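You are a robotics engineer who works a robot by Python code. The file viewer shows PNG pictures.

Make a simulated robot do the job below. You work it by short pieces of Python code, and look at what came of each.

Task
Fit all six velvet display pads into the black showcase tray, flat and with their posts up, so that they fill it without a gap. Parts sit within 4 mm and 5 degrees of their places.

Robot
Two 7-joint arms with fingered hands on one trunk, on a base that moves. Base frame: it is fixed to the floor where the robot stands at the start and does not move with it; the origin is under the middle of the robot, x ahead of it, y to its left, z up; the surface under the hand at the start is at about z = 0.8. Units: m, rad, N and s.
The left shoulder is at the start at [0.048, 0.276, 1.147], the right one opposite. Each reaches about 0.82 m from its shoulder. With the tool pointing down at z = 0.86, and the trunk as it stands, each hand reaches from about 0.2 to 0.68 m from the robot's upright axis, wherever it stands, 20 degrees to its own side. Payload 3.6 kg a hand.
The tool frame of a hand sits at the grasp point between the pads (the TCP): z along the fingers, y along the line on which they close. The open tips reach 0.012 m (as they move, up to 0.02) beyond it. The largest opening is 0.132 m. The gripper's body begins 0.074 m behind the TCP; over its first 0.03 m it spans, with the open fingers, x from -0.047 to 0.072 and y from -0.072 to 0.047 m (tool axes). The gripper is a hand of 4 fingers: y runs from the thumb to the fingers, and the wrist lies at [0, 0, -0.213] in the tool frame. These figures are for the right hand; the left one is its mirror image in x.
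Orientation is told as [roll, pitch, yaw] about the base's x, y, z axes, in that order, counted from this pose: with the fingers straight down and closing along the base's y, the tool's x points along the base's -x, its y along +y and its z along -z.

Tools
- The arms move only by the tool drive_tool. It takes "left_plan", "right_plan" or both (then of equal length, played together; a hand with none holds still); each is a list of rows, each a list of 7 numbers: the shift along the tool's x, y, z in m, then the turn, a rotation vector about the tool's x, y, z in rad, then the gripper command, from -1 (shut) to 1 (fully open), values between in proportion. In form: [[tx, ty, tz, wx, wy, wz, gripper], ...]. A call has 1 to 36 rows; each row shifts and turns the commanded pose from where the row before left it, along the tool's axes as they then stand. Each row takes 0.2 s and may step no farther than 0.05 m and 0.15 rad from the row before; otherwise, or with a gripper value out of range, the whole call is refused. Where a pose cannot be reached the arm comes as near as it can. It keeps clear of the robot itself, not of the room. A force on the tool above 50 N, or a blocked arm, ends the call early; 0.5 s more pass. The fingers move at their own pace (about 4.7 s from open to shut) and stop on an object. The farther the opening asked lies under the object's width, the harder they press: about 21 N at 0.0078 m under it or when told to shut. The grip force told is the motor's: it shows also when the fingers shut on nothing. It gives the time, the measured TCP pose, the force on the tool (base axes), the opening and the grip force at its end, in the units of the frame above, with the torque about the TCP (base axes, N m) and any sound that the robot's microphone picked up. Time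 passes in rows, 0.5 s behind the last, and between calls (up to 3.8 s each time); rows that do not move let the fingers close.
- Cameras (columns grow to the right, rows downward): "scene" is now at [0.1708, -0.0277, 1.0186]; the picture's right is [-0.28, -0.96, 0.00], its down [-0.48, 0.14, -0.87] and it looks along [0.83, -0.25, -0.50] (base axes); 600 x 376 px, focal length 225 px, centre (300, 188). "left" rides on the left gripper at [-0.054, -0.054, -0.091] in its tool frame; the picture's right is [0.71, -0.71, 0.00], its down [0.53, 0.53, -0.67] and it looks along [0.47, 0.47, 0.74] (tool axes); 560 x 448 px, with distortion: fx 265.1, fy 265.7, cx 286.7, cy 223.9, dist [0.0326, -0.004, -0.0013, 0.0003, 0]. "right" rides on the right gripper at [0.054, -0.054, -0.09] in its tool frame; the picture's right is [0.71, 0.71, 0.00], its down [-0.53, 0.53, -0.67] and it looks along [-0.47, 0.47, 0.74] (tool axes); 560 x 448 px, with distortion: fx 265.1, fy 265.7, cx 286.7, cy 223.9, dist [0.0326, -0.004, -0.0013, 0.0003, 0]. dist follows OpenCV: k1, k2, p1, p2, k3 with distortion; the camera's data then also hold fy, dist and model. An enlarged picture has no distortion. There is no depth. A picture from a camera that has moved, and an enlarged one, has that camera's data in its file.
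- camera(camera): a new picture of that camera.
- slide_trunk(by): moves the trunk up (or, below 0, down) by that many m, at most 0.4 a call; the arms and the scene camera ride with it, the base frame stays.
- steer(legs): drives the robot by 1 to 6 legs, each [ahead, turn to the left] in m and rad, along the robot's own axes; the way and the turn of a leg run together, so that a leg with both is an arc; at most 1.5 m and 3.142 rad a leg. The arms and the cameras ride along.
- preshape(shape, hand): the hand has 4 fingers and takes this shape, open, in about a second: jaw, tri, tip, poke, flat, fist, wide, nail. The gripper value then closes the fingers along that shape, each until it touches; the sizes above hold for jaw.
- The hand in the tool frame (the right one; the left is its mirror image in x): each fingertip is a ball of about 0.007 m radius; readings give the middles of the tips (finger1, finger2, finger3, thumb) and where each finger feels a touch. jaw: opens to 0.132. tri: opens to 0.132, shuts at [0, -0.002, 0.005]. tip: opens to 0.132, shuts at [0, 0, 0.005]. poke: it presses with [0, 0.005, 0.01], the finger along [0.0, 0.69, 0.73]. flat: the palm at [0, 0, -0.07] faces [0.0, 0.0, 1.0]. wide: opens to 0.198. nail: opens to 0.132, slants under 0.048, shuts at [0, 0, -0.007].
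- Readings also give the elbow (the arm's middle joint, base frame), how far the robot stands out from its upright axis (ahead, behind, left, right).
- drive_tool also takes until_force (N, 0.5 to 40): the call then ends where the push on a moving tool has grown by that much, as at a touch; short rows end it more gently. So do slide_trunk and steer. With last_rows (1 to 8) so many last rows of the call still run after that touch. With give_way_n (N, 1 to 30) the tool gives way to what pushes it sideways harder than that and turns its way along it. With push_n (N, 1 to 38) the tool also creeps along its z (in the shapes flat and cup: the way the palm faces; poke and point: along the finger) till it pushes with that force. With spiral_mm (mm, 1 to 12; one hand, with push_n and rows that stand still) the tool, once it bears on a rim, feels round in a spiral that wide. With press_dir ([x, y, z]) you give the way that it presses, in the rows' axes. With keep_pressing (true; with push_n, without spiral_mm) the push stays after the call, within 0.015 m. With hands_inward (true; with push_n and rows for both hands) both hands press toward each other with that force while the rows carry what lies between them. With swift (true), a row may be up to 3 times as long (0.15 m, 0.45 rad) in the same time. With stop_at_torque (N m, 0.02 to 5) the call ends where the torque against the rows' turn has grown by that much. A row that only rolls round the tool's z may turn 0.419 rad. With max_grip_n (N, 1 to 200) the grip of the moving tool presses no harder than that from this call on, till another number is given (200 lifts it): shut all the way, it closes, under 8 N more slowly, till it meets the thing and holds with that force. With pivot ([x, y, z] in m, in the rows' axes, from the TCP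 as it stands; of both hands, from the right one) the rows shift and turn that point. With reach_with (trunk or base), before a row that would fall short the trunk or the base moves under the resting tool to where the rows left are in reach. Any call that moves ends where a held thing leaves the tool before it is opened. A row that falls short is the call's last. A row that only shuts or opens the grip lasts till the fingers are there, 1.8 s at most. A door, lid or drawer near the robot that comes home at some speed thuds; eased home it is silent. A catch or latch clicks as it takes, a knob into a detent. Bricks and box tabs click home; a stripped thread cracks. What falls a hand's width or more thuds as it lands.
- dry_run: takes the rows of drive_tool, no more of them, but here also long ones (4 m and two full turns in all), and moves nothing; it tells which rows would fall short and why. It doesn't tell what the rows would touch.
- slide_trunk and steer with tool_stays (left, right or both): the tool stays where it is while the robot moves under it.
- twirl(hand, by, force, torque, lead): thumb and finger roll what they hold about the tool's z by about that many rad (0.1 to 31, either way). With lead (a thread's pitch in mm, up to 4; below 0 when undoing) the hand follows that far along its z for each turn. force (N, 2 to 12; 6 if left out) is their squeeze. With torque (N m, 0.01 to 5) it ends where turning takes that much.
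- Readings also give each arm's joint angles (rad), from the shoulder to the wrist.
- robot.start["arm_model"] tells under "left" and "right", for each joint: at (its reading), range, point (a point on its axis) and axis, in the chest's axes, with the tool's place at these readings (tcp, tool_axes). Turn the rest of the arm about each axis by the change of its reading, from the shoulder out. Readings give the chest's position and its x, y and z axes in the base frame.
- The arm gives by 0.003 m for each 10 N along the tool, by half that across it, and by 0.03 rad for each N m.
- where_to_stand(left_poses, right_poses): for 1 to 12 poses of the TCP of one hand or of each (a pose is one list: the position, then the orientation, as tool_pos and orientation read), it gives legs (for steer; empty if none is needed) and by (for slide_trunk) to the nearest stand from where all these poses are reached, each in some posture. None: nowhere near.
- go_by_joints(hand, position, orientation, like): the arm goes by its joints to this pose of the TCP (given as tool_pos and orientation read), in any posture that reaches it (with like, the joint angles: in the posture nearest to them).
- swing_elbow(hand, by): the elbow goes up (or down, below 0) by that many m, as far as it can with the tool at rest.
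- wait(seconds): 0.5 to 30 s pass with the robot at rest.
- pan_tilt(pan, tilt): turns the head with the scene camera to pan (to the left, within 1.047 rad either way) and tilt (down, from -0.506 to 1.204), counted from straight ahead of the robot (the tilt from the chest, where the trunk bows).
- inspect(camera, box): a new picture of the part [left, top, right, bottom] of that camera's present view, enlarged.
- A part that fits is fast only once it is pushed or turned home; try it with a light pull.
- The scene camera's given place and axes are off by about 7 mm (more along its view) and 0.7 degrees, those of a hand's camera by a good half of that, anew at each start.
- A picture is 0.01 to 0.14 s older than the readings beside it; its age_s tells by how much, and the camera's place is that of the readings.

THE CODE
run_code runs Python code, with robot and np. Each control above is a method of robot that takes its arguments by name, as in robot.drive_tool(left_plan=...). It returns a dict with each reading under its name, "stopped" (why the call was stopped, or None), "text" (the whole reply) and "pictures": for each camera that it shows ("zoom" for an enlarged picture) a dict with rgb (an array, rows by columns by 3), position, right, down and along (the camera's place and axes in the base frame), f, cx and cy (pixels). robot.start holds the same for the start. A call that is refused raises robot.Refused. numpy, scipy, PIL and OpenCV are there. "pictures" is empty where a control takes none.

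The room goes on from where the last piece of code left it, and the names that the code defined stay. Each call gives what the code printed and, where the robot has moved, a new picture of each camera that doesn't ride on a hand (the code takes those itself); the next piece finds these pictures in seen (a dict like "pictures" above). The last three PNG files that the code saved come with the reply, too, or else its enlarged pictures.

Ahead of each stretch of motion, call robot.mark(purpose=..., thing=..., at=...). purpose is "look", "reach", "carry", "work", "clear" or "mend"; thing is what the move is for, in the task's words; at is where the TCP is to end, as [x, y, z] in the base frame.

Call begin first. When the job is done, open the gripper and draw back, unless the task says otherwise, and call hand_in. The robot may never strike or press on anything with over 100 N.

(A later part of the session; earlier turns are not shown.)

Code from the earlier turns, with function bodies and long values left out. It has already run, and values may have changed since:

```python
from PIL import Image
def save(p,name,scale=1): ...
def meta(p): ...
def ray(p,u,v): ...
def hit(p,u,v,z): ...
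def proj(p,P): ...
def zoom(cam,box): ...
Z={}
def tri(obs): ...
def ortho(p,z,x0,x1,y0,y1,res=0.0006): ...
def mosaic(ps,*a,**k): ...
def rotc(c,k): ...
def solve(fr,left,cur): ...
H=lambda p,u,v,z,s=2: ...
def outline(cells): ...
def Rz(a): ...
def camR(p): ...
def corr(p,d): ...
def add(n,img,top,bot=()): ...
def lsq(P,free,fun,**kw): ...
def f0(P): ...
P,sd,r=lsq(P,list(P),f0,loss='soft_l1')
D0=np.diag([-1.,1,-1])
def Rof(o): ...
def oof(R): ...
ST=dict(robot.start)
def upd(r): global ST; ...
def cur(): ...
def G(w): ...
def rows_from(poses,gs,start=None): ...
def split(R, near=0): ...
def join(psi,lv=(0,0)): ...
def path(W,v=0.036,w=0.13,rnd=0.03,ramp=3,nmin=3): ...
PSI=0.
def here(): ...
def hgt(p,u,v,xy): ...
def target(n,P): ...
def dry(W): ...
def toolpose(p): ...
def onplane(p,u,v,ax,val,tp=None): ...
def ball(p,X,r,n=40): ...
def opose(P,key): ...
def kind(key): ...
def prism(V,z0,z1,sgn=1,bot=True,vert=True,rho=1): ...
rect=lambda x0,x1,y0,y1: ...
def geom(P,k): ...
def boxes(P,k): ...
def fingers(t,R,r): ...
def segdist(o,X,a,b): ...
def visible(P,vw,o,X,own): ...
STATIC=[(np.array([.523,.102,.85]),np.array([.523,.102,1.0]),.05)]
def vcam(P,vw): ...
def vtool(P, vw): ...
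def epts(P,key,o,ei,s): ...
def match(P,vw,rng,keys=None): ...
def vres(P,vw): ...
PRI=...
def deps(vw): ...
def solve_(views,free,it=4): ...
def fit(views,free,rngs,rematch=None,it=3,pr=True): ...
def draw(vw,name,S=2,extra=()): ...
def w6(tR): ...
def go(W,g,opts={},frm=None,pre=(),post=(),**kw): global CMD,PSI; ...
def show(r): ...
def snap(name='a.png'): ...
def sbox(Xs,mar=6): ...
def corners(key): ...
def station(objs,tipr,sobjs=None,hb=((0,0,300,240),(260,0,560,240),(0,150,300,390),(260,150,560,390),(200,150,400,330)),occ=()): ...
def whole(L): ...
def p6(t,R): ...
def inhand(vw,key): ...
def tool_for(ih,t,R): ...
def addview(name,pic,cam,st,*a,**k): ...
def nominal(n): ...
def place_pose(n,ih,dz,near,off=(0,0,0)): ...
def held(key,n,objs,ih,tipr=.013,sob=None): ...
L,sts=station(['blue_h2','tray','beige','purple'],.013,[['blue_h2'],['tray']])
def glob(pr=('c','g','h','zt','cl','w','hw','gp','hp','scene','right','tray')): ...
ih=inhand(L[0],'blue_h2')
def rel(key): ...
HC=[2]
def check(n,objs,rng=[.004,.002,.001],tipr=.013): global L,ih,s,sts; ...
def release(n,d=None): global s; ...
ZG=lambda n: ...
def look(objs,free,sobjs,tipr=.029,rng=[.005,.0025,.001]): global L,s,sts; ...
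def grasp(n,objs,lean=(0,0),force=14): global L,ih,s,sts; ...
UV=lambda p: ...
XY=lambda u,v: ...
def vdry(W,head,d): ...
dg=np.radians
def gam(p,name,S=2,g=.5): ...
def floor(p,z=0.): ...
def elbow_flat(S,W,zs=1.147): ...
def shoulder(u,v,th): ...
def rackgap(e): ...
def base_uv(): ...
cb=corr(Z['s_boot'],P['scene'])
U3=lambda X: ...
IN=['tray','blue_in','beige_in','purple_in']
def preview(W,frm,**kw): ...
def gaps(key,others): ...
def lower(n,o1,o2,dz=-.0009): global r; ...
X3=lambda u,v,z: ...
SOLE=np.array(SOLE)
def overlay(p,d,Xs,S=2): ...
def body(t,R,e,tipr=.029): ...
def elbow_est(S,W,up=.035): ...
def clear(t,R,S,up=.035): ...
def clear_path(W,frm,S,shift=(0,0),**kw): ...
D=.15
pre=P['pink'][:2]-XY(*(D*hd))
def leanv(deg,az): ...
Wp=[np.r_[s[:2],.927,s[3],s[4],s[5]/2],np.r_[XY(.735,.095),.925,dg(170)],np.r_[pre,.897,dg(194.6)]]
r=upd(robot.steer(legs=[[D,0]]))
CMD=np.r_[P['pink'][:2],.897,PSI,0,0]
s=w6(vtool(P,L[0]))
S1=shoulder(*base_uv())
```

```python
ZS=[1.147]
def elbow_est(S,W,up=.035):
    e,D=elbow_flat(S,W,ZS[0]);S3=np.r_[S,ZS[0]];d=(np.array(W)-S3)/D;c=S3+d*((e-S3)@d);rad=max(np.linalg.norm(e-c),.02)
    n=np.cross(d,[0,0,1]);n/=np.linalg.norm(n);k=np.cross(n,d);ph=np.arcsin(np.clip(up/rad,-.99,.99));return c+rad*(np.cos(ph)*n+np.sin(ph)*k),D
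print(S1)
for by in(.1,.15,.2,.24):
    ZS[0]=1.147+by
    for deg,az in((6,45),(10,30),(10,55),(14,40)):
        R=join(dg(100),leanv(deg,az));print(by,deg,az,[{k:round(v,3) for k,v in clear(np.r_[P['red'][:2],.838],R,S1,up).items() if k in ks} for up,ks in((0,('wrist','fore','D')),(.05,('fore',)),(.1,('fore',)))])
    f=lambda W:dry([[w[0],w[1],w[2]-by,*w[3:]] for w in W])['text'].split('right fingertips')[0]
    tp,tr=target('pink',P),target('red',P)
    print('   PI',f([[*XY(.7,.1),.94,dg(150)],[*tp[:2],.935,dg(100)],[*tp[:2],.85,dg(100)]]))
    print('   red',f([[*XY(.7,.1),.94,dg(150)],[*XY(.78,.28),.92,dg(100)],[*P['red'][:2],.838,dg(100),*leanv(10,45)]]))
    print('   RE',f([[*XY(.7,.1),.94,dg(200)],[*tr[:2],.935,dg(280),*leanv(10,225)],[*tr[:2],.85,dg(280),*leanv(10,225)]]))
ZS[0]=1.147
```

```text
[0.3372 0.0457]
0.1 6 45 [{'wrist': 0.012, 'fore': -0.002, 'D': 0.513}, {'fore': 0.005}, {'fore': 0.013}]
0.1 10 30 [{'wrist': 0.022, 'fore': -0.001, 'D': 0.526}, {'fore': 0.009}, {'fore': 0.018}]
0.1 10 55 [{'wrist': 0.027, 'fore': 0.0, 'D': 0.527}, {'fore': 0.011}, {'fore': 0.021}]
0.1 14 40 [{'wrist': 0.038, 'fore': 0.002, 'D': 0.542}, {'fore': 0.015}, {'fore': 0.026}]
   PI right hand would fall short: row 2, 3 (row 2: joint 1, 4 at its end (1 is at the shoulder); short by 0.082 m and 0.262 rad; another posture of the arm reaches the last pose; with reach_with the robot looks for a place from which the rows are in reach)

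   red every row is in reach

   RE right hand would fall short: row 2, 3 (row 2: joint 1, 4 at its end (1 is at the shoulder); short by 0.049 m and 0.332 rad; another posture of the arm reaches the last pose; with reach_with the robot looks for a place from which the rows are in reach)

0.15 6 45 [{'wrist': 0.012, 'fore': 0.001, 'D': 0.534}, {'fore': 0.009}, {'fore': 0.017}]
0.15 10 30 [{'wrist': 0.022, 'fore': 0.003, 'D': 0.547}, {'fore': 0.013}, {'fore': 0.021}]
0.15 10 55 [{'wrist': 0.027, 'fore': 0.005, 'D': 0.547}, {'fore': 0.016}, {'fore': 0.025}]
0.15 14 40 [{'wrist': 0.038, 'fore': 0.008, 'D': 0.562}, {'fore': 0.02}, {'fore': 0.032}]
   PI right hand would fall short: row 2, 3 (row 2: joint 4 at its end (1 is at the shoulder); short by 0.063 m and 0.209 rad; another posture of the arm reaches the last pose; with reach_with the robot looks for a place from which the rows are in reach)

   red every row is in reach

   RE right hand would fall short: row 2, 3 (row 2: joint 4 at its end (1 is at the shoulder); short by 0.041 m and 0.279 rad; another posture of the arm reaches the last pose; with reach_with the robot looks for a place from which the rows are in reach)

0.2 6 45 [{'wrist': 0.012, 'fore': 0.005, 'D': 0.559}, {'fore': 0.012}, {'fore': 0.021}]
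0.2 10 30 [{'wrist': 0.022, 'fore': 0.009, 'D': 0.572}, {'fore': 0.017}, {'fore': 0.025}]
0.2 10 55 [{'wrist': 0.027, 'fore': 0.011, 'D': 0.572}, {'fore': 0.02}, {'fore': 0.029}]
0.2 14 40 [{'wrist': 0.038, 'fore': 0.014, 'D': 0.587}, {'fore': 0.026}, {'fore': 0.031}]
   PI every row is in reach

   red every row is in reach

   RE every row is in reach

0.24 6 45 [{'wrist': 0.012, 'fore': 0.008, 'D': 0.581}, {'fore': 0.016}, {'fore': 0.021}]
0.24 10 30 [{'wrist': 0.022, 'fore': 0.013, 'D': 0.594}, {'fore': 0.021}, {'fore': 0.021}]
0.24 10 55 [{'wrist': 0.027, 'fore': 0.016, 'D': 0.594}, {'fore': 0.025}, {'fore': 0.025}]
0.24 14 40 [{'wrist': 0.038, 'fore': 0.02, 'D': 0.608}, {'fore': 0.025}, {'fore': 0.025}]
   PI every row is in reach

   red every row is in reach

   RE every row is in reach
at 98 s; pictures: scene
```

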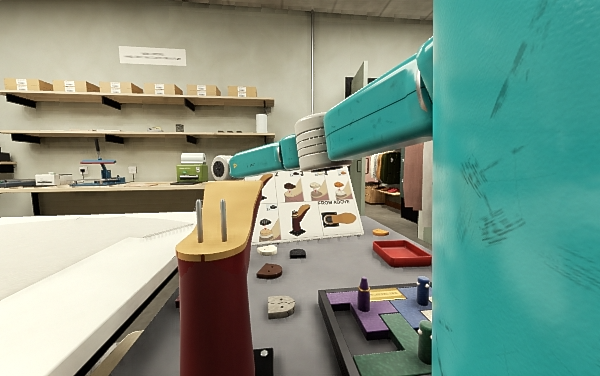

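```python
W=[np.r_[s[:2],.90,s[3:]],np.r_[XY(.79,.17),.935,dg(160),0,0],np.r_[XY(.68,.07),.935,dg(130),0,0]]
n,cp=clear_path(W,s,S1,rnd=[.03,.08]);print(n,cp);ok=preview(W,s,rnd=[.03,.08])
assert ok and min(cp[k] for k in('wrist','cam','fing','fore'))>.03
robot.mark(purpose='carry',thing='pink velvet display pad',at=[*map(float,target('pink',P)[:2]),.85])
r=go(W,-1,frm=s,rnd=[.03,.08]);print('elbow',U3(ST['right_elbow']))
assert not r['stopped'] and 'leant' not in r['text']
check('pink',IN,rng=[.006,.003,.0015,.001]);draw(L[-2],'b.png')
r=upd(robot.slide_trunk(by=.22,tool_stays='right'));show(r);print('elbow',U3(ST['right_elbow']))
```

```text
14 {'wrist': 0.085, 'cam': 0.134, 'fing': 0.095, 'fore': 0.047, 'rack': 0.121, 'D': 0.344, '-D': -0.587}
14 rows; min rack gap 0.16394598864765134 reach 0.3423529924404184 0.5852250867302982
every row is in reach
right fingertips at the last pose, as now bent (base frame): [[0.673, -0.172, 0.93], [0.653, -0.168, 0.931], [0.655, -0.151, 0.93], [0.675, -0.15, 0.931]]
14 rows; err [-0.2  0.7 -0.9  4.1 -2.4 -3.3]
clock: 101.1
right_tool_pos: [0.6644, -0.1594, 0.9341]
right_orientation: [-0.001, 0.004, 2.273]
right_contact_force: [0.5, -0.6, -0.6]
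right_wrist_torque: [0.0, -0.02, -0.03]
right_finger_gap: 0.0187
right_finger_force: 15.9
right_fingertips: [[0.0163, -0.0002, 0.0054], [-0.0004, 0.0135, 0.0036], [-0.0123, 0.0, 0.004], [0.0001, -0.0142, 0.0036]]
right_touch: [[0.0116, -0.0001, 0.0054], [0.0002, 0.0099, 0.0043], [-0.0083, 0.0003, 0.004], [0.0008, -0.0097, 0.0039]]
right_joint angles: [0.874, 2.126, -1.166, 2.121, -1.278, 1.131, 0.101]
right_elbow: [0.4573, -0.3282, 1.2651]
right joints allow a turn about the tool's z of: [2.793, -3.142]
robot x, y, heading: [0.1396, 0.1359, 0.581]
chest position: [0.1457, 0.1375, 1.1234]
stops so far: 2
elbow [ 0.5404 -0.1574  1.2651]
pink_h15 [  666.5   -160.28 -1410.76   898.83     8.03    16.36] +- [0.16 0.15 1.56 0.11 1.24 1.61]
st_r29 [-1.71  0.66 -0.06 -0.77  0.19 -1.35] +- [0.25 0.25 0.22 0.95 0.97 0.7 ]
st_s29 [ 0.1   0.18 -0.29  0.86 -0.55 -0.82] +- [0.28 0.25 0.35 0.65 0.68 0.63]
median res 0.214 962
in hand [ 0.0013  0.      2.6023  0.0354  0.009  -0.0214] 
tool [ 0.6655 -0.1591  0.9342  2.2701 -0.0026 -0.0043] vs cmd [ 0.9  1.  -0.8  1.2 -2.6 -4.3] 
rel to place (u,v,yaw,z,rx,ry) [215.9  93.5 498.5  86.3   2.1  18.1]
clock: 104.7
right_tool_pos: [0.6653, -0.1581, 0.9342]
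right_orientation: [0.0, 0.001, 2.265]
right_contact_force: [-1.0, -0.1, -0.4]
right_wrist_torque: [-0.03, -0.01, -0.04]
right_finger_gap: 0.0187
right_finger_force: 15.8
right_fingertips: [[0.0163, -0.0002, 0.0054], [-0.0004, 0.0135, 0.0036], [-0.0123, 0.0, 0.004], [0.0001, -0.0142, 0.0036]]
right_touch: [[0.012, 0.0003, 0.0051], [0.0001, 0.0094, 0.0041], [-0.0076, -0.0006, 0.0037], [0.0011, -0.0111, 0.005]]
right_joint angles: [0.649, 1.646, -1.449, 1.868, -1.723, 0.747, 0.33]
right_elbow: [0.5378, -0.3064, 1.3633]
robot x, y, heading: [0.1396, 0.1359, 0.581]
chest position: [0.1407, 0.1345, 1.3416]
stops so far: 2
elbow [ 0.6091 -0.1101  1.3633]
at 105 s; pictures: scene, b.png
```

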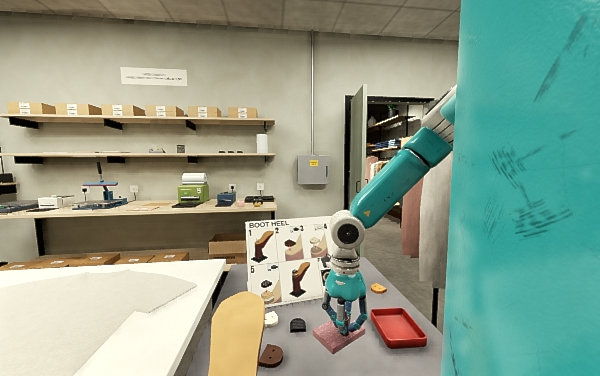

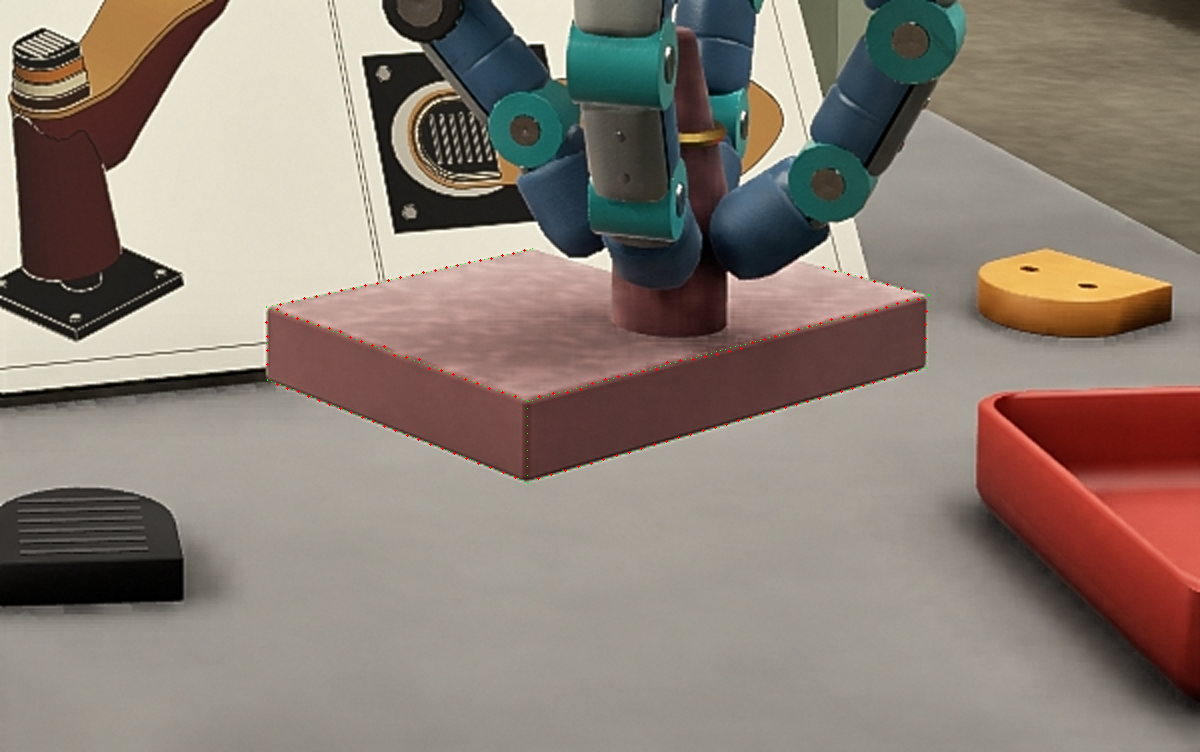

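```python
ZS[0]=1.365
robot.mark(purpose='look',thing='black showcase tray',at=list(map(float,ST['right_tool_pos'])))
r=upd(robot.pan_tilt(pan=-1.04,tilt=0.72));print(r['clock'],r['stopped'])
check('pink',IN,rng=[.006,.003,.0015,.001])
off=np.array([-.0003,0,0])
hv=place_pose('pink',ih,P['hw']+.004,dg(100),off);print(hv,np.degrees(hv[3]))
W=[np.r_[hv[:2],.932,hv[3:]],hv]
print(clear_path(W,s,S1,rnd=.018,ramp=4))
poses=path([s]+W,rnd=.018,ramp=4);print(robot.dry_run(right_plan=rows_from(poses,-1,start=(s[:3],join(s[3],s[4:]))))['text'])
Z['sH_boot']=zoom('scene',[160,110,340,260]);Image.fromarray(overlay(Z['sH_boot'],P['scene'],[(SOLE,(0,255,0))])).save('a.png');draw(L[-1],'b.png')
```

```text
106.1 None
pink_h16 [  666.99  -160.07 -1419.02   898.77     4.95    13.74] +- [0.15 0.15 1.54 0.15 2.27 2.5 ]
st_r30 [-0.23 -0.2   0.37 -1.09 -0.79 -1.44] +- [0.25 0.24 0.24 0.94 1.02 0.69]
st_s30 [-0.23  0.06  0.34  0.59 -0.08 -0.81] +- [0.27 0.3  0.39 0.66 0.67 0.5 ]
median res 0.278 985
in hand [ 0.0013 -0.0001  2.6002  0.0353  0.0082 -0.0159] 
tool [ 0.666  -0.159   0.934   2.264  -0.0021 -0.0028] vs cmd [ 1.4  1.1 -1.  -4.9 -2.1 -2.8] 
rel to place (u,v,yaw,z,rx,ry) [216.3  93.9 490.2  86.2   0.1  14.6]
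[ 0.4308 -0.1749  0.8654  1.7737 -0.014  -0.0113] 101.62729382114019
(13, {'wrist': 0.126, 'cam': 0.16, 'fing': 0.134, 'fore': 0.206, 'rack': 0.102, 'D': 0.266, '-D': -0.406})
every row is in reach
right fingertips at the last pose, as now bent (base frame): [[0.433, -0.192, 0.861], [0.417, -0.179, 0.862], [0.427, -0.165, 0.861], [0.444, -0.174, 0.862]]
at 106 s; pictures: scene, a.png, b.png
```

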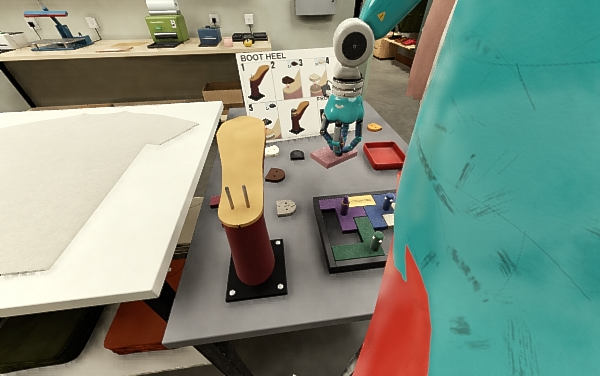

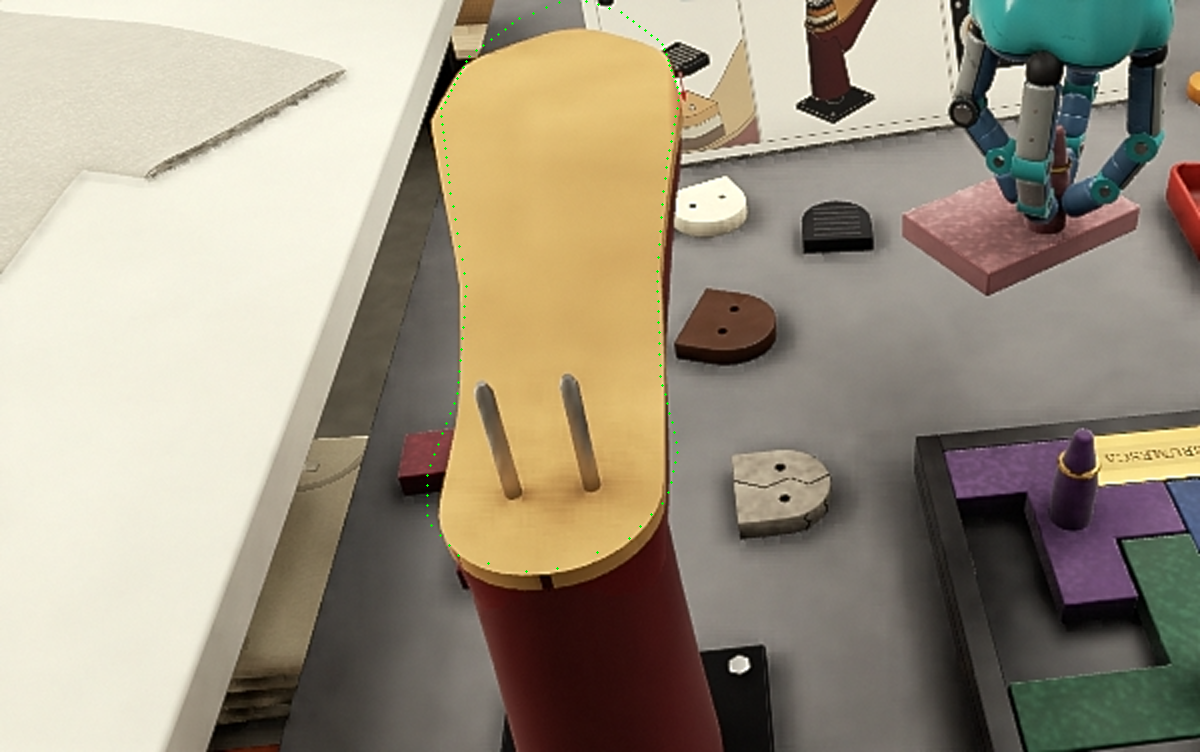

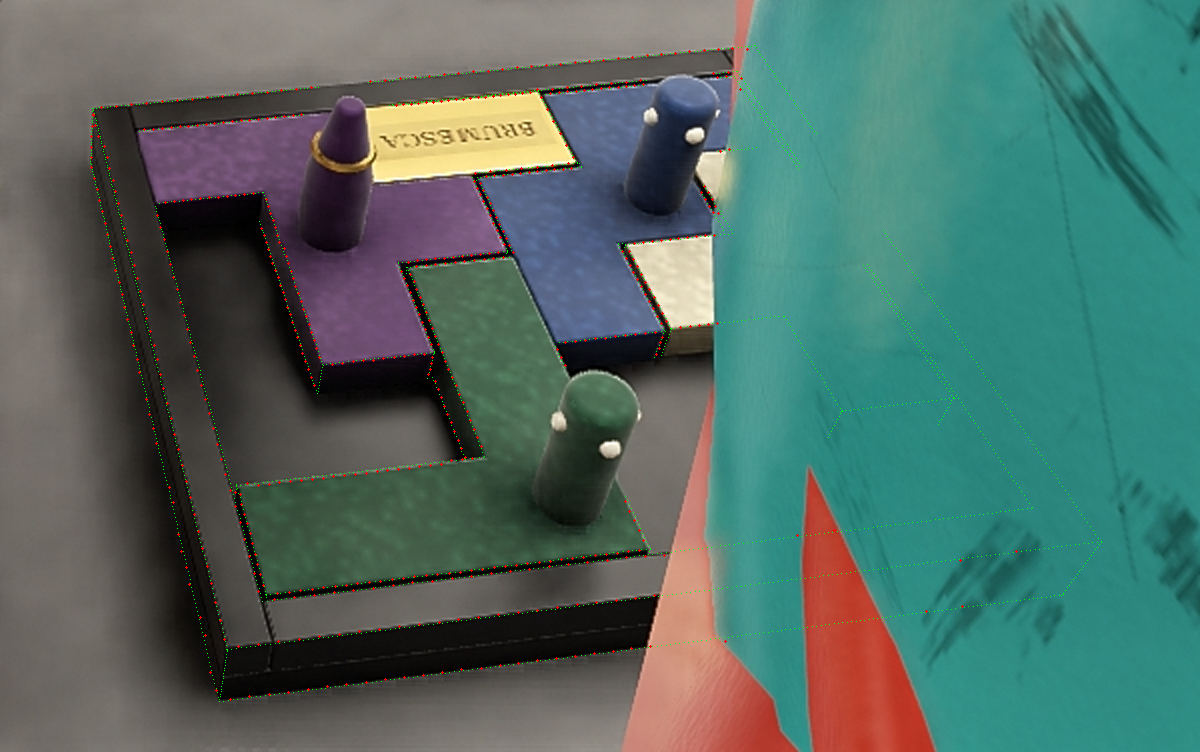

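```python
robot.mark(purpose='carry',thing='pink velvet display pad',at=list(map(float,place_pose('pink',ih,0,dg(100))[:3])))
r=go(W,-1,frm=s,rnd=.018,ramp=5,post=[-1]);print('elbow',U3(r['right_elbow']))
def check(n,objs,rng=[.004,.002,.001],tipr=.014,pri=None):
    global L,ih,s,sts
    HC[0]+=1;key=f'{n}_h{HC[0]}';L,sts=held(key,n,objs,ih,tipr)
    if pri: PRI[key]=(P[key].copy(),np.array([.01,.01,.03,.003,pri,pri]))
    fit(L,[key]+sts,rng)
    ih=inhand(L[0],key);s=w6(vtool(P,L[0]));print('in hand',p6(ih[0],D0@ih[1]),'\ntool',s,'vs cmd',np.round((s-CMD)*1000,1),'\nrel to place (u,v,yaw,z,rx,ry)',rel(key));return key
key=check('pink',IN,pri=.008);print(gaps(key,IN));draw(L[-2],'b.png');draw(whole(L),'a.png')
```

```text
15 rows; err [ 0.1 -2.8  0.9  7.3  0.1  4.2]
clock: 109.6
right_tool_pos: [0.4309, -0.1777, 0.8663]
right_orientation: [-0.004, 0.015, 1.781]
right_contact_force: [0.2, 0.5, 0.1]
right_wrist_torque: [0.04, 0.01, 0.0]
right_finger_gap: 0.0188
right_finger_force: 16.1
right_fingertips: [[0.0153, -0.0004, 0.0035], [-0.0004, 0.0135, 0.0036], [-0.0123, 0.0, 0.004], [0.0001, -0.0142, 0.0036]]
right_touch: [[0.0121, -0.0002, 0.0038], [0.0002, 0.0087, 0.0042], [-0.0077, -0.0002, 0.0045], [0.0015, -0.0107, 0.0045]]
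right_joint angles: [0.035, 1.534, -1.405, 2.293, -2.861, 0.796, 1.74]
right_elbow: [0.4885, -0.3458, 1.3053]
right joints allow a turn about the tool's z of: [3.142, -4.712]
robot x, y, heading: [0.1396, 0.1359, 0.581]
chest position: [0.1394, 0.1338, 1.3454]
stops so far: 2
elbow [ 0.5757 -0.1637  1.3053]
pink_h17 [  433.21  -178.5  -1908.4    830.35    -2.08     2.41] +- [0.07 0.12 1.76 0.18 3.77 3.15]
st_r31 [ 0.21  0.36 -0.07 -1.33  0.22 -0.59] +- [0.17 0.13 0.11 0.73 1.02 0.6 ]
st_s31 [-0.28 -0.02  0.4   0.53  0.09 -0.45] +- [0.27 0.3  0.37 0.66 0.66 0.49]
median res 0.26 1122
in hand [ 0.0015 -0.      2.5958  0.0355  0.0082 -0.011 ] 
tool [ 0.4326 -0.1766  0.8659  1.779  -0.0112 -0.0079] vs cmd [ 1.8 -1.7  0.5  5.2  2.8  3.4] 
rel to place (u,v,yaw,z,rx,ry) [ 1.9 -1.1  0.9 17.8 -2.8  1.6]
{'near': 3.05, 'right': 0.04, 'blue_in': -1.47, 'beige_in': -0.82, 'green_in': 2.09}
at 110 s; pictures: scene, b.png, a.png
```

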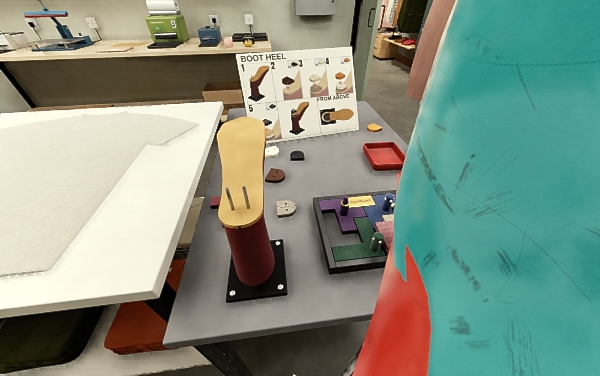

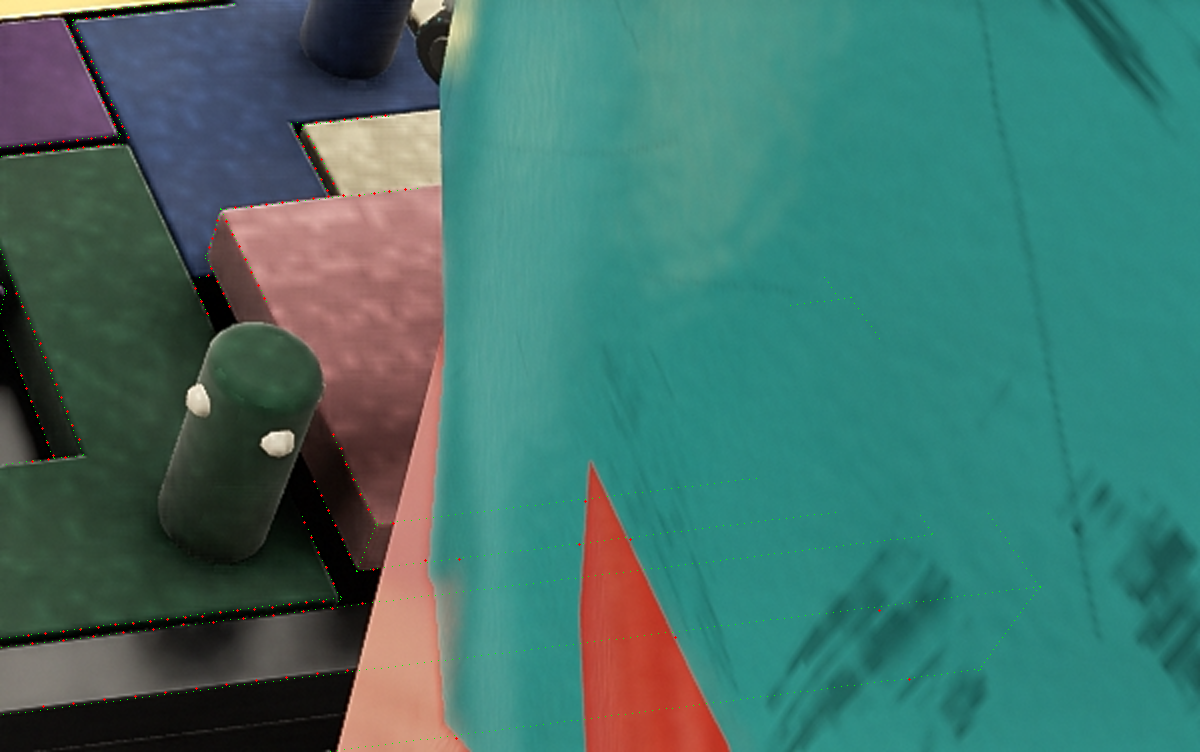

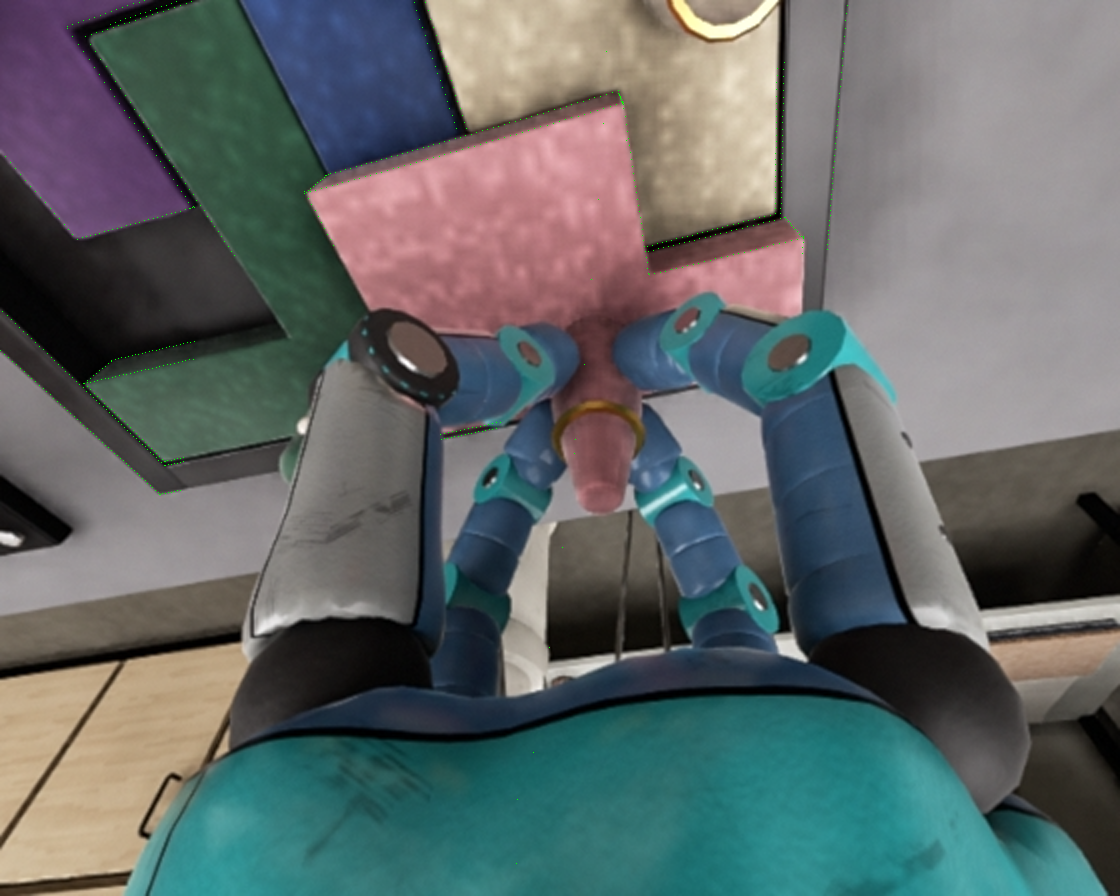

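```python
glob(pr=('c','g','cl'));print([(k,rel(k)[:3]) for k in IN[1:]],rel(key))
ih=inhand(L[0],key);s=w6(vtool(P,L[0]))
off=np.array([-.0004,0,0])
hv=place_pose('pink',ih,P['hw']+.0013,PSI,off)
r=go([hv],-1,frm=s,nmin=2,ramp=1,post=[-1])
key=check('pink',IN,pri=.006);print(gaps(key,IN));draw(L[1],'a.png')
```

```text
median res 0.224 32036
c 33.91 +- [0.03]
g 0.53 +- [0.01]
cl 0.62 +- [0.03]
[('blue_in', array([-0.7,  0.7, -0.5])), ('beige_in', array([ 0.1, -0.1,  2.2])), ('purple_in', array([0.5, 0.9, 3.2])), ('green_in', array([-0.1, -0.1, -1.4]))] [ 1.9 -1.1  1.2 17.8 -2.6  1.2]
3 rows; err [-2.6  0.5  2.3  2.7 -5.   3.2]
clock: 111.5
right_tool_pos: [0.4281, -0.1744, 0.8652]
right_orientation: [-0.004, 0.015, 1.781]
right_contact_force: [0.7, 0.2, -1.8]
right_wrist_torque: [0.0, 0.0, -0.02]
right_finger_gap: 0.0187
right_finger_force: 15.5
right_fingertips: [[0.0158, 0.0004, 0.0034], [-0.0004, 0.0135, 0.0036], [-0.0123, 0.0, 0.004], [0.0001, -0.0142, 0.0036]]
right_touch: [[0.0117, 0.0, 0.0045], [0.0007, 0.0084, 0.0035], [-0.0075, 0.0003, 0.0042], [0.0008, -0.0115, 0.0035]]
right_joint angles: [-0.03, 1.515, -1.33, 2.286, -2.848, 0.812, 1.707]
right_elbow: [0.4804, -0.3505, 1.2981]
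right joints allow a turn about the tool's z of: [3.142, -4.712]
robot x, y, heading: [0.1396, 0.1359, 0.581]
chest position: [0.1393, 0.1337, 1.3452]
stops so far: 2
pink_h18 [  431.03  -176.73 -1906.53   827.14    -2.48     5.08] +- [0.06 0.11 1.76 0.17 3.58 3.06]
st_r32 [-0.3   0.07 -1.08 -0.9   0.15 -1.62] +- [0.16 0.12 0.11 0.71 1.02 0.5 ]
st_s32 [-0.19 -0.    0.49  0.21  0.45 -0.09] +- [0.27 0.29 0.37 0.66 0.65 0.49]
median res 0.224 1160
in hand [ 0.0015  0.0001  2.5965  0.0355  0.0108 -0.0115] 
tool [ 0.4305 -0.1748  0.8627  1.7802 -0.0115 -0.0079] vs cmd [-0.2  0.1 -0.3  1.9 -2.7  2.4] 
rel to place (u,v,yaw,z,rx,ry) [-0.6 -0.2  2.8 14.7 -4.   4. ]
{'near': 0.36, 'right': 0.92, 'blue_in': 1.08, 'beige_in': 1.1, 'green_in': 0.95}
at 111 s; pictures: scene, a.png
```

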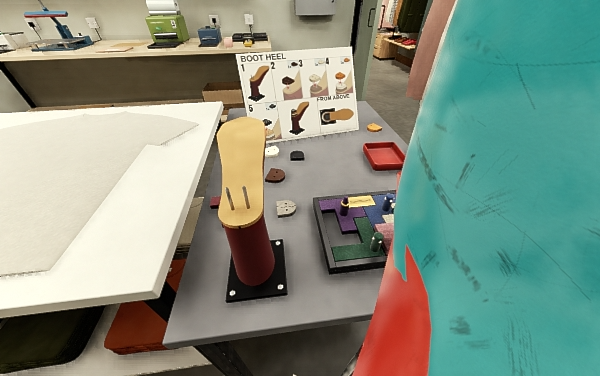

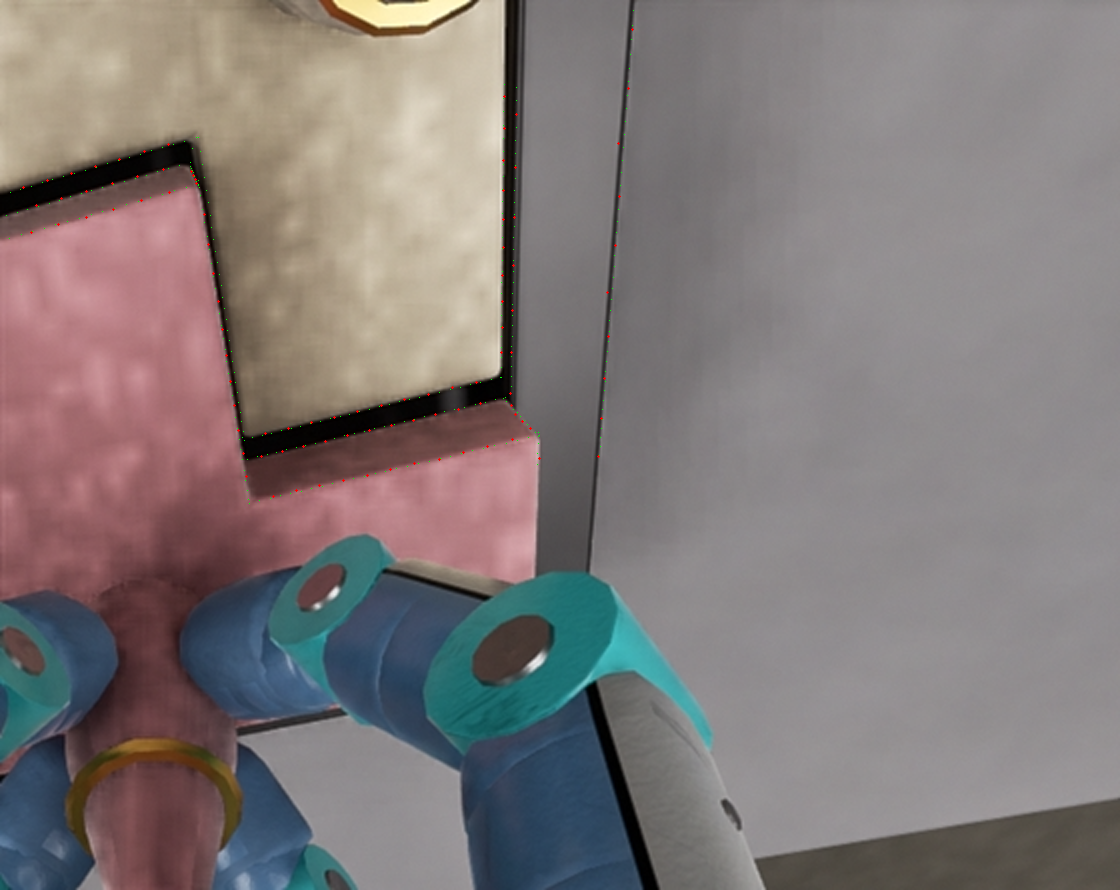

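```python
def lower(n,o1,o2,dz=-.0009,pri=.01):
    global r
    h1=place_pose(n,ih,P['hw']-.002,PSI,np.array(o1)/1000);h2=place_pose(n,ih,dz,PSI,np.array(o2)/1000)
    r=go([h1,h2],-1,frm=s,v=.004,w=.03,ramp=2,rnd=.001,opts=dict(until_force=5))
    key=check(n,IN,pri=pri);print(gaps(key,IN));draw(L[-2],'b.png');draw(whole(L),'a.png')
lower('pink',[-.25,-.15,2],[-.3,-.1,2])
```

```text
6 rows; err [-1.6  0.7  0.8 -7.3 -1.1 -7.5]
clock: 113.2
right_tool_pos: [0.4291, -0.1742, 0.8478]
right_orientation: [-0.018, 0.014, 1.772]
right_contact_force: [0.0, -1.3, 3.1]
right_wrist_torque: [-0.01, 0.0, -0.01]
right_finger_gap: 0.0191
right_finger_force: 15.9
right_fingertips: [[0.0158, 0.0004, 0.0034], [-0.0004, 0.0135, 0.0036], [-0.0123, 0.0, 0.004], [0.0001, -0.0142, 0.0036]]
right_touch: [[0.0119, 0.0003, 0.0042], [-0.0007, 0.0091, 0.0042], [-0.0073, -0.0002, 0.0036], [0.001, -0.0103, 0.0038]]
right_joint angles: [-0.089, 1.459, -1.269, 2.236, -2.862, 0.815, 1.688]
right_elbow: [0.471, -0.3507, 1.2821]
right joints allow a turn about the tool's z of: [3.142, -4.712]
robot x, y, heading: [0.1396, 0.1359, 0.581]
chest position: [0.139, 0.1338, 1.3457]
stops so far: 2
pink_h19 [  431.37  -175.83 -1909.44   813.01    11.93    21.44] +- [0.22 0.28 6.98 0.34 7.32 5.3 ]
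st_r33 [ 0.65  0.65 -0.12  0.34 -0.31  0.51] +- [0.15 0.12 0.11 0.7  1.03 0.52]
st_s33 [-0.29  0.02  0.29  0.01  0.07 -0.15] +- [0.26 0.3  0.38 0.67 0.65 0.5 ]
median res 0.246 1065
in hand [ 0.0019  0.      2.6017  0.0346  0.0365 -0.0286] 
tool [ 0.4303 -0.1737  0.8476  1.772  -0.0088 -0.0201] vs cmd [-0.4  1.3  0.6 -7.3  0.2 -7.1] 
rel to place (u,v,yaw,z,rx,ry) [-0.6  0.8 -0.1  0.6  4.1 24.2]
{'near': 0.53, 'right': 1.92, 'blue_in': 1.01, 'beige_in': 1.71, 'green_in': 0.13}
at 113 s; pictures: scene, b.png, a.png
```

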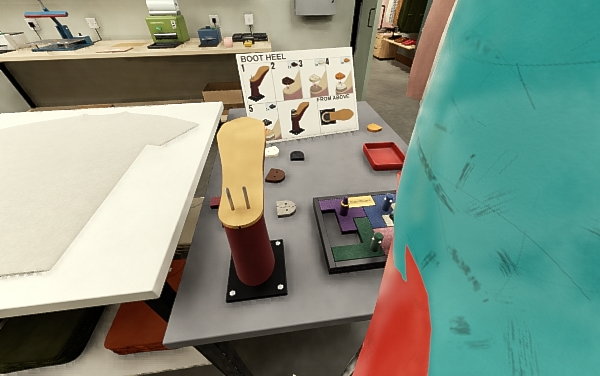

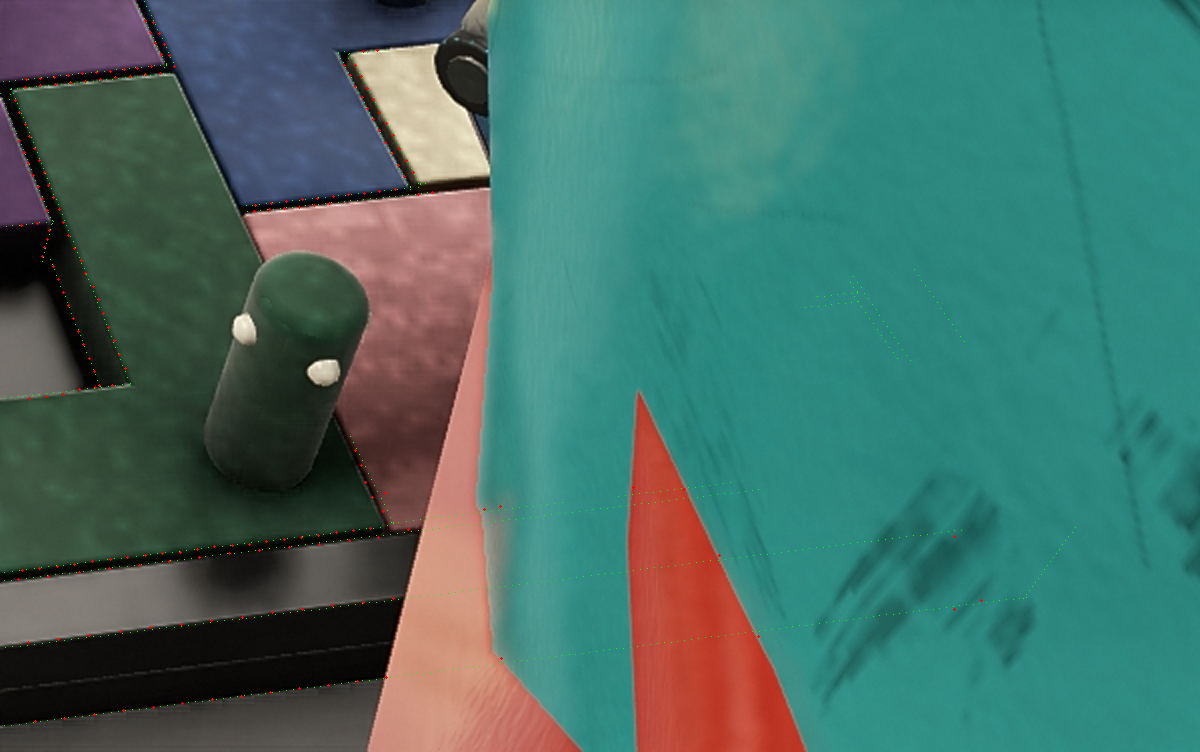

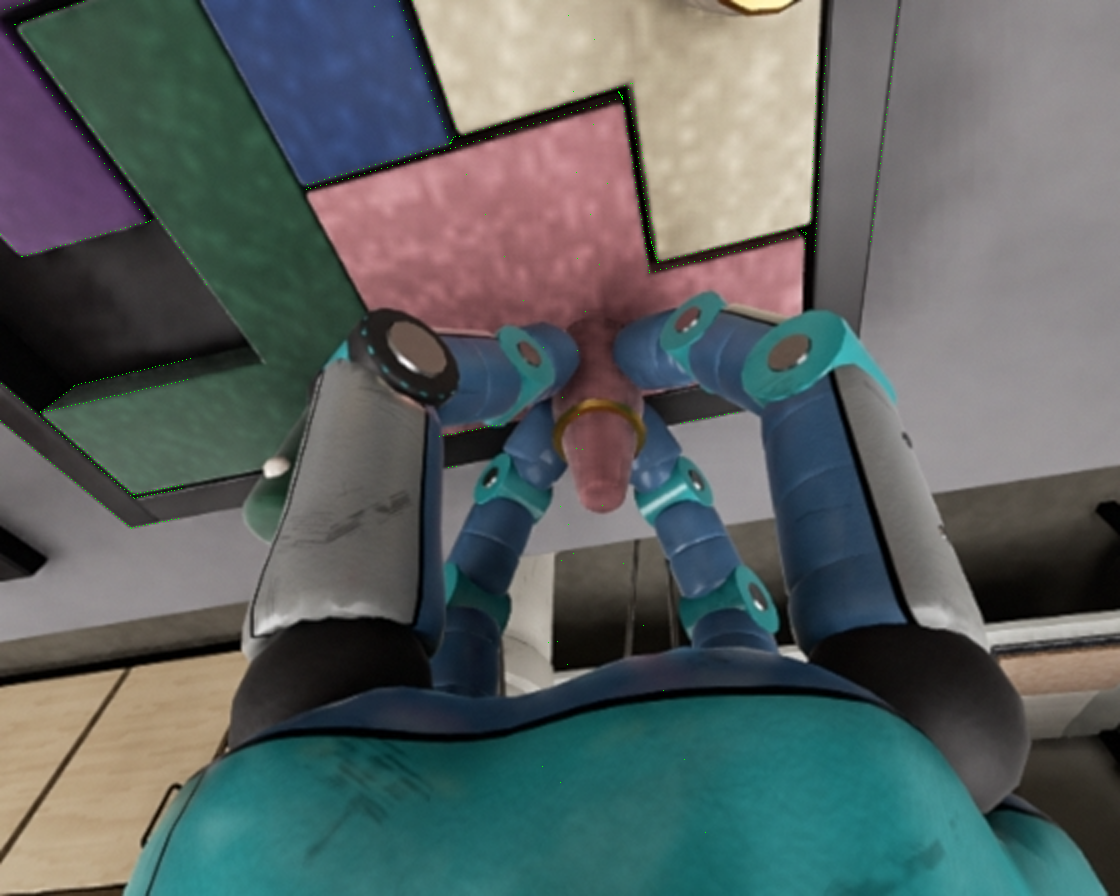

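```python
sN=robot.camera(camera='scene')['pictures']['scene'];cN=corr(sN,P['scene'])
for o in([(cN,156,292),(cb,35/2,582/2)],[(cN,221,101),(cb,778/2,246/2)]):
    X,e=tri(o);print('white table',U3(X),e)
print('red',UV(P['red']),P['red'])
LV=leanv(8,65);psr=dg(272)
Wr=[np.r_[s[:2],.93,s[3],0,0],np.r_[XY(.70,.09),.93,dg(150),0,0],np.r_[XY(.80,.27),.915,dg(215),LV/2],np.r_[XY(.745,.375),.90,dg(255),LV],np.r_[P['red'][:2],.895,psr,LV]]
RN=[.022,.1,.08,.05]
print(clear_path(Wr,s,S1,rnd=RN,ramp=4))
for z in(.895,.87,.838):print(z,[{k:round(v,3) for k,v in clear(np.r_[P['red'][:2],z],join(psr,LV),S1,up).items()} for up in(0,.06)])
poses=path([s]+Wr,rnd=RN,ramp=4);print(robot.dry_run(right_plan=rows_from(poses+[(np.r_[P['red'][:2],.837],join(psr,LV))],-1,start=(s[:3],join(s[3],s[4:]))))['text'])
print('cam max v',max(U3(t+R@[.06,-.06,-.108])[1] for t,R in poses),U3(np.r_[P['red'][:2],.837]+join(psr,LV)@[.06,-.06,-.108]))
```

```text
white table [0.4144 0.4329 0.8597] [0.00027687309395663015, 0.0002768730939566584]
white table [1.2772 0.4495 0.8556] [0.001146144281140944, 0.0011461442811411572]
red [0.6671 0.3533] [ 0.7466  0.1113 -0.2867]
(30, {'wrist': 0.015, 'cam': 0.046, 'fing': 0.036, 'fore': 0.062, 'rack': 0.102, 'D': 0.274, '-D': -0.599})
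0.895 [{'wrist': 0.015, 'cam': 0.046, 'fing': 0.036, 'fore': 0.057, 'rack': 0.434, 'D': 0.544, '-D': -0.544}, {'wrist': 0.015, 'cam': 0.046, 'fing': 0.036, 'fore': 0.066, 'rack': 0.465, 'D': 0.544, '-D': -0.544}]
0.87 [{'wrist': 0.024, 'cam': 0.052, 'fing': 0.054, 'fore': 0.035, 'rack': 0.444, 'D': 0.557, '-D': -0.557}, {'wrist': 0.024, 'cam': 0.052, 'fing': 0.054, 'fore': 0.044, 'rack': 0.477, 'D': 0.557, '-D': -0.557}]
0.838 [{'wrist': 0.02, 'cam': 0.063, 'fing': 0.075, 'fore': 0.01, 'rack': 0.46, 'D': 0.574, '-D': -0.574}, {'wrist': 0.02, 'cam': 0.063, 'fing': 0.075, 'fore': 0.02, 'rack': 0.499, 'D': 0.574, '-D': -0.574}]
every row is in reach
right fingertips at the last pose, as now bent (base frame): [[0.742, 0.127, 0.831], [0.756, 0.111, 0.831], [0.744, 0.099, 0.834], [0.729, 0.11, 0.834]]
cam max v 0.4327889971368969 [0.5956 0.4008 0.9442]
at 113 s; pictures: scene
```

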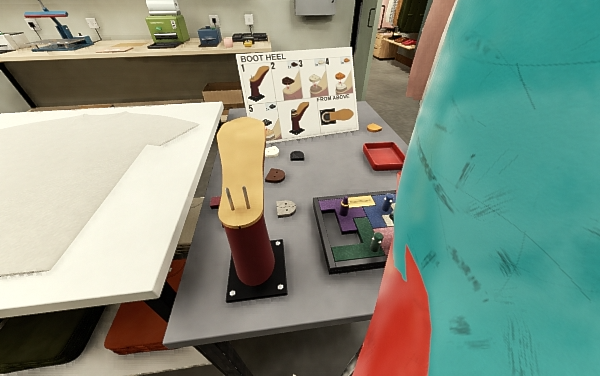

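```python
LV=leanv(10,62);Rr=join(psr,LV);gp=np.r_[P['red'][:2],ZG('red')-.005]-Rr@[0,.0005,.005];hp_=gp-Rr[:,2]*.058
def mkW(): return [np.r_[s[:2],.93,s[3],0,0],np.r_[XY(.70,.09),.93,dg(150),0,0],np.r_[XY(.785,.26),.92,dg(215),LV/3],np.r_[XY(.735,.37),.905,dg(252),LV*.8],np.r_[hp_,psr,LV]]
print(clear_path(mkW(),s,S1,rnd=RN,ramp=4),[{k:round(v,3) for k,v in clear(gp,Rr,S1,up).items()} for up in(0,.06)])
poses=path([s]+mkW(),rnd=RN,ramp=4);t=robot.dry_run(right_plan=rows_from(poses+[(gp,Rr)],-1,start=(s[:3],join(s[3],s[4:]))))['text'];print(t);assert 'every row is in reach' in t
r=release('pink')
assert r['right_finger_gap']>.035
robot.mark(purpose='reach',thing='red velvet display pad',at=list(map(float,gp)))
r=go(mkW(),G(.045),frm=s,rnd=RN,ramp=4,post=[G(.045)]);print('elbow',U3(r['right_elbow']))
P['pink_in']=nominal('pink')+[-.0005,.0006,0];PRI['pink_in']=(P['pink_in'].copy(),np.array([.001,.001,.01]));IN.append('pink_in')
look(IN+['red'],['red'],[['tray']])
draw(whole(L),'a.png');draw(L[-1],'b.png');save(zoom('scene',[150,10,390,160]),'c.png',2)
```

```text
(30, {'wrist': 0.028, 'cam': 0.058, 'fing': 0.046, 'fore': 0.066, 'rack': 0.102, 'D': 0.274, '-D': -0.587}) [{'wrist': 0.027, 'cam': 0.067, 'fing': 0.076, 'fore': 0.012, 'rack': 0.473, 'D': 0.582, '-D': -0.582}, {'wrist': 0.027, 'cam': 0.067, 'fing': 0.076, 'fore': 0.023, 'rack': 0.517, 'D': 0.582, '-D': -0.582}]
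every row is in reach
right fingertips at the last pose, as now bent (base frame): [[0.742, 0.127, 0.83], [0.756, 0.112, 0.83], [0.744, 0.099, 0.833], [0.729, 0.111, 0.834]]
released: gap 0.0447 [0.2, -0.7, 0.2] None 114.6
31 rows; err [-1.9  0.1 -0.1  2.1 -2.2  1.5]
clock: 120.9
right_tool_pos: [0.7522, 0.1188, 0.8931]
right_orientation: [-0.135, -0.115, -1.526]
right_contact_force: [-1.4, 0.0, -0.1]
right_wrist_torque: [0.02, 0.02, 0.04]
right_finger_gap: 0.0448
right_finger_force: 0.1
right_fingertips: [[0.029, 0.0004, 0.005], [0.0006, 0.0295, 0.0048], [-0.0293, 0.0, 0.0055], [-0.0005, -0.0295, 0.0056]]
right_joint angles: [0.995, 0.689, -1.314, 0.902, -1.676, 1.3, -2.213]
right_elbow: [0.6076, -0.055, 1.2304]
right joints allow a turn about the tool's z of: [5.236, -0.698]
robot x, y, heading: [0.1396, 0.1359, 0.581]
chest position: [0.1397, 0.134, 1.3454]
stops so far: 2
elbow [0.5913 0.1502 1.2304]
red [ 747.26  111.91 -286.74] +- [0.33 0.5  2.76]
st_r34 [ 0.17  0.5   1.04  0.52 -0.47 -0.3 ] +- [0.39 0.65 0.41 1.09 1.14 0.99]
st_s34 [-0.13 -0.05  0.36  0.21  0.38 -0.01] +- [0.28 0.3  0.4  0.67 0.68 0.51]
median res 0.214 847
tool [ 0.7518  0.1209  0.8937  4.7493 -0.1209  0.1309] vs cmd [-2.3  2.2  0.6  2.  -2.8  2.4]
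blue_in [-0.7  0.7 -0.5  0.   0.   0. ]
beige_in [ 0.1 -0.1  2.2  0.   0.   0. ]
purple_in [0.5 0.9 3.2 0.  0.  0. ]
green_in [-0.1 -0.1 -1.4  0.   0.   0. ]
pink_in [-0.5  0.6  0.   0.   0.   0. ]
at 121 s; pictures: scene, a.png, b.png, c.png
```

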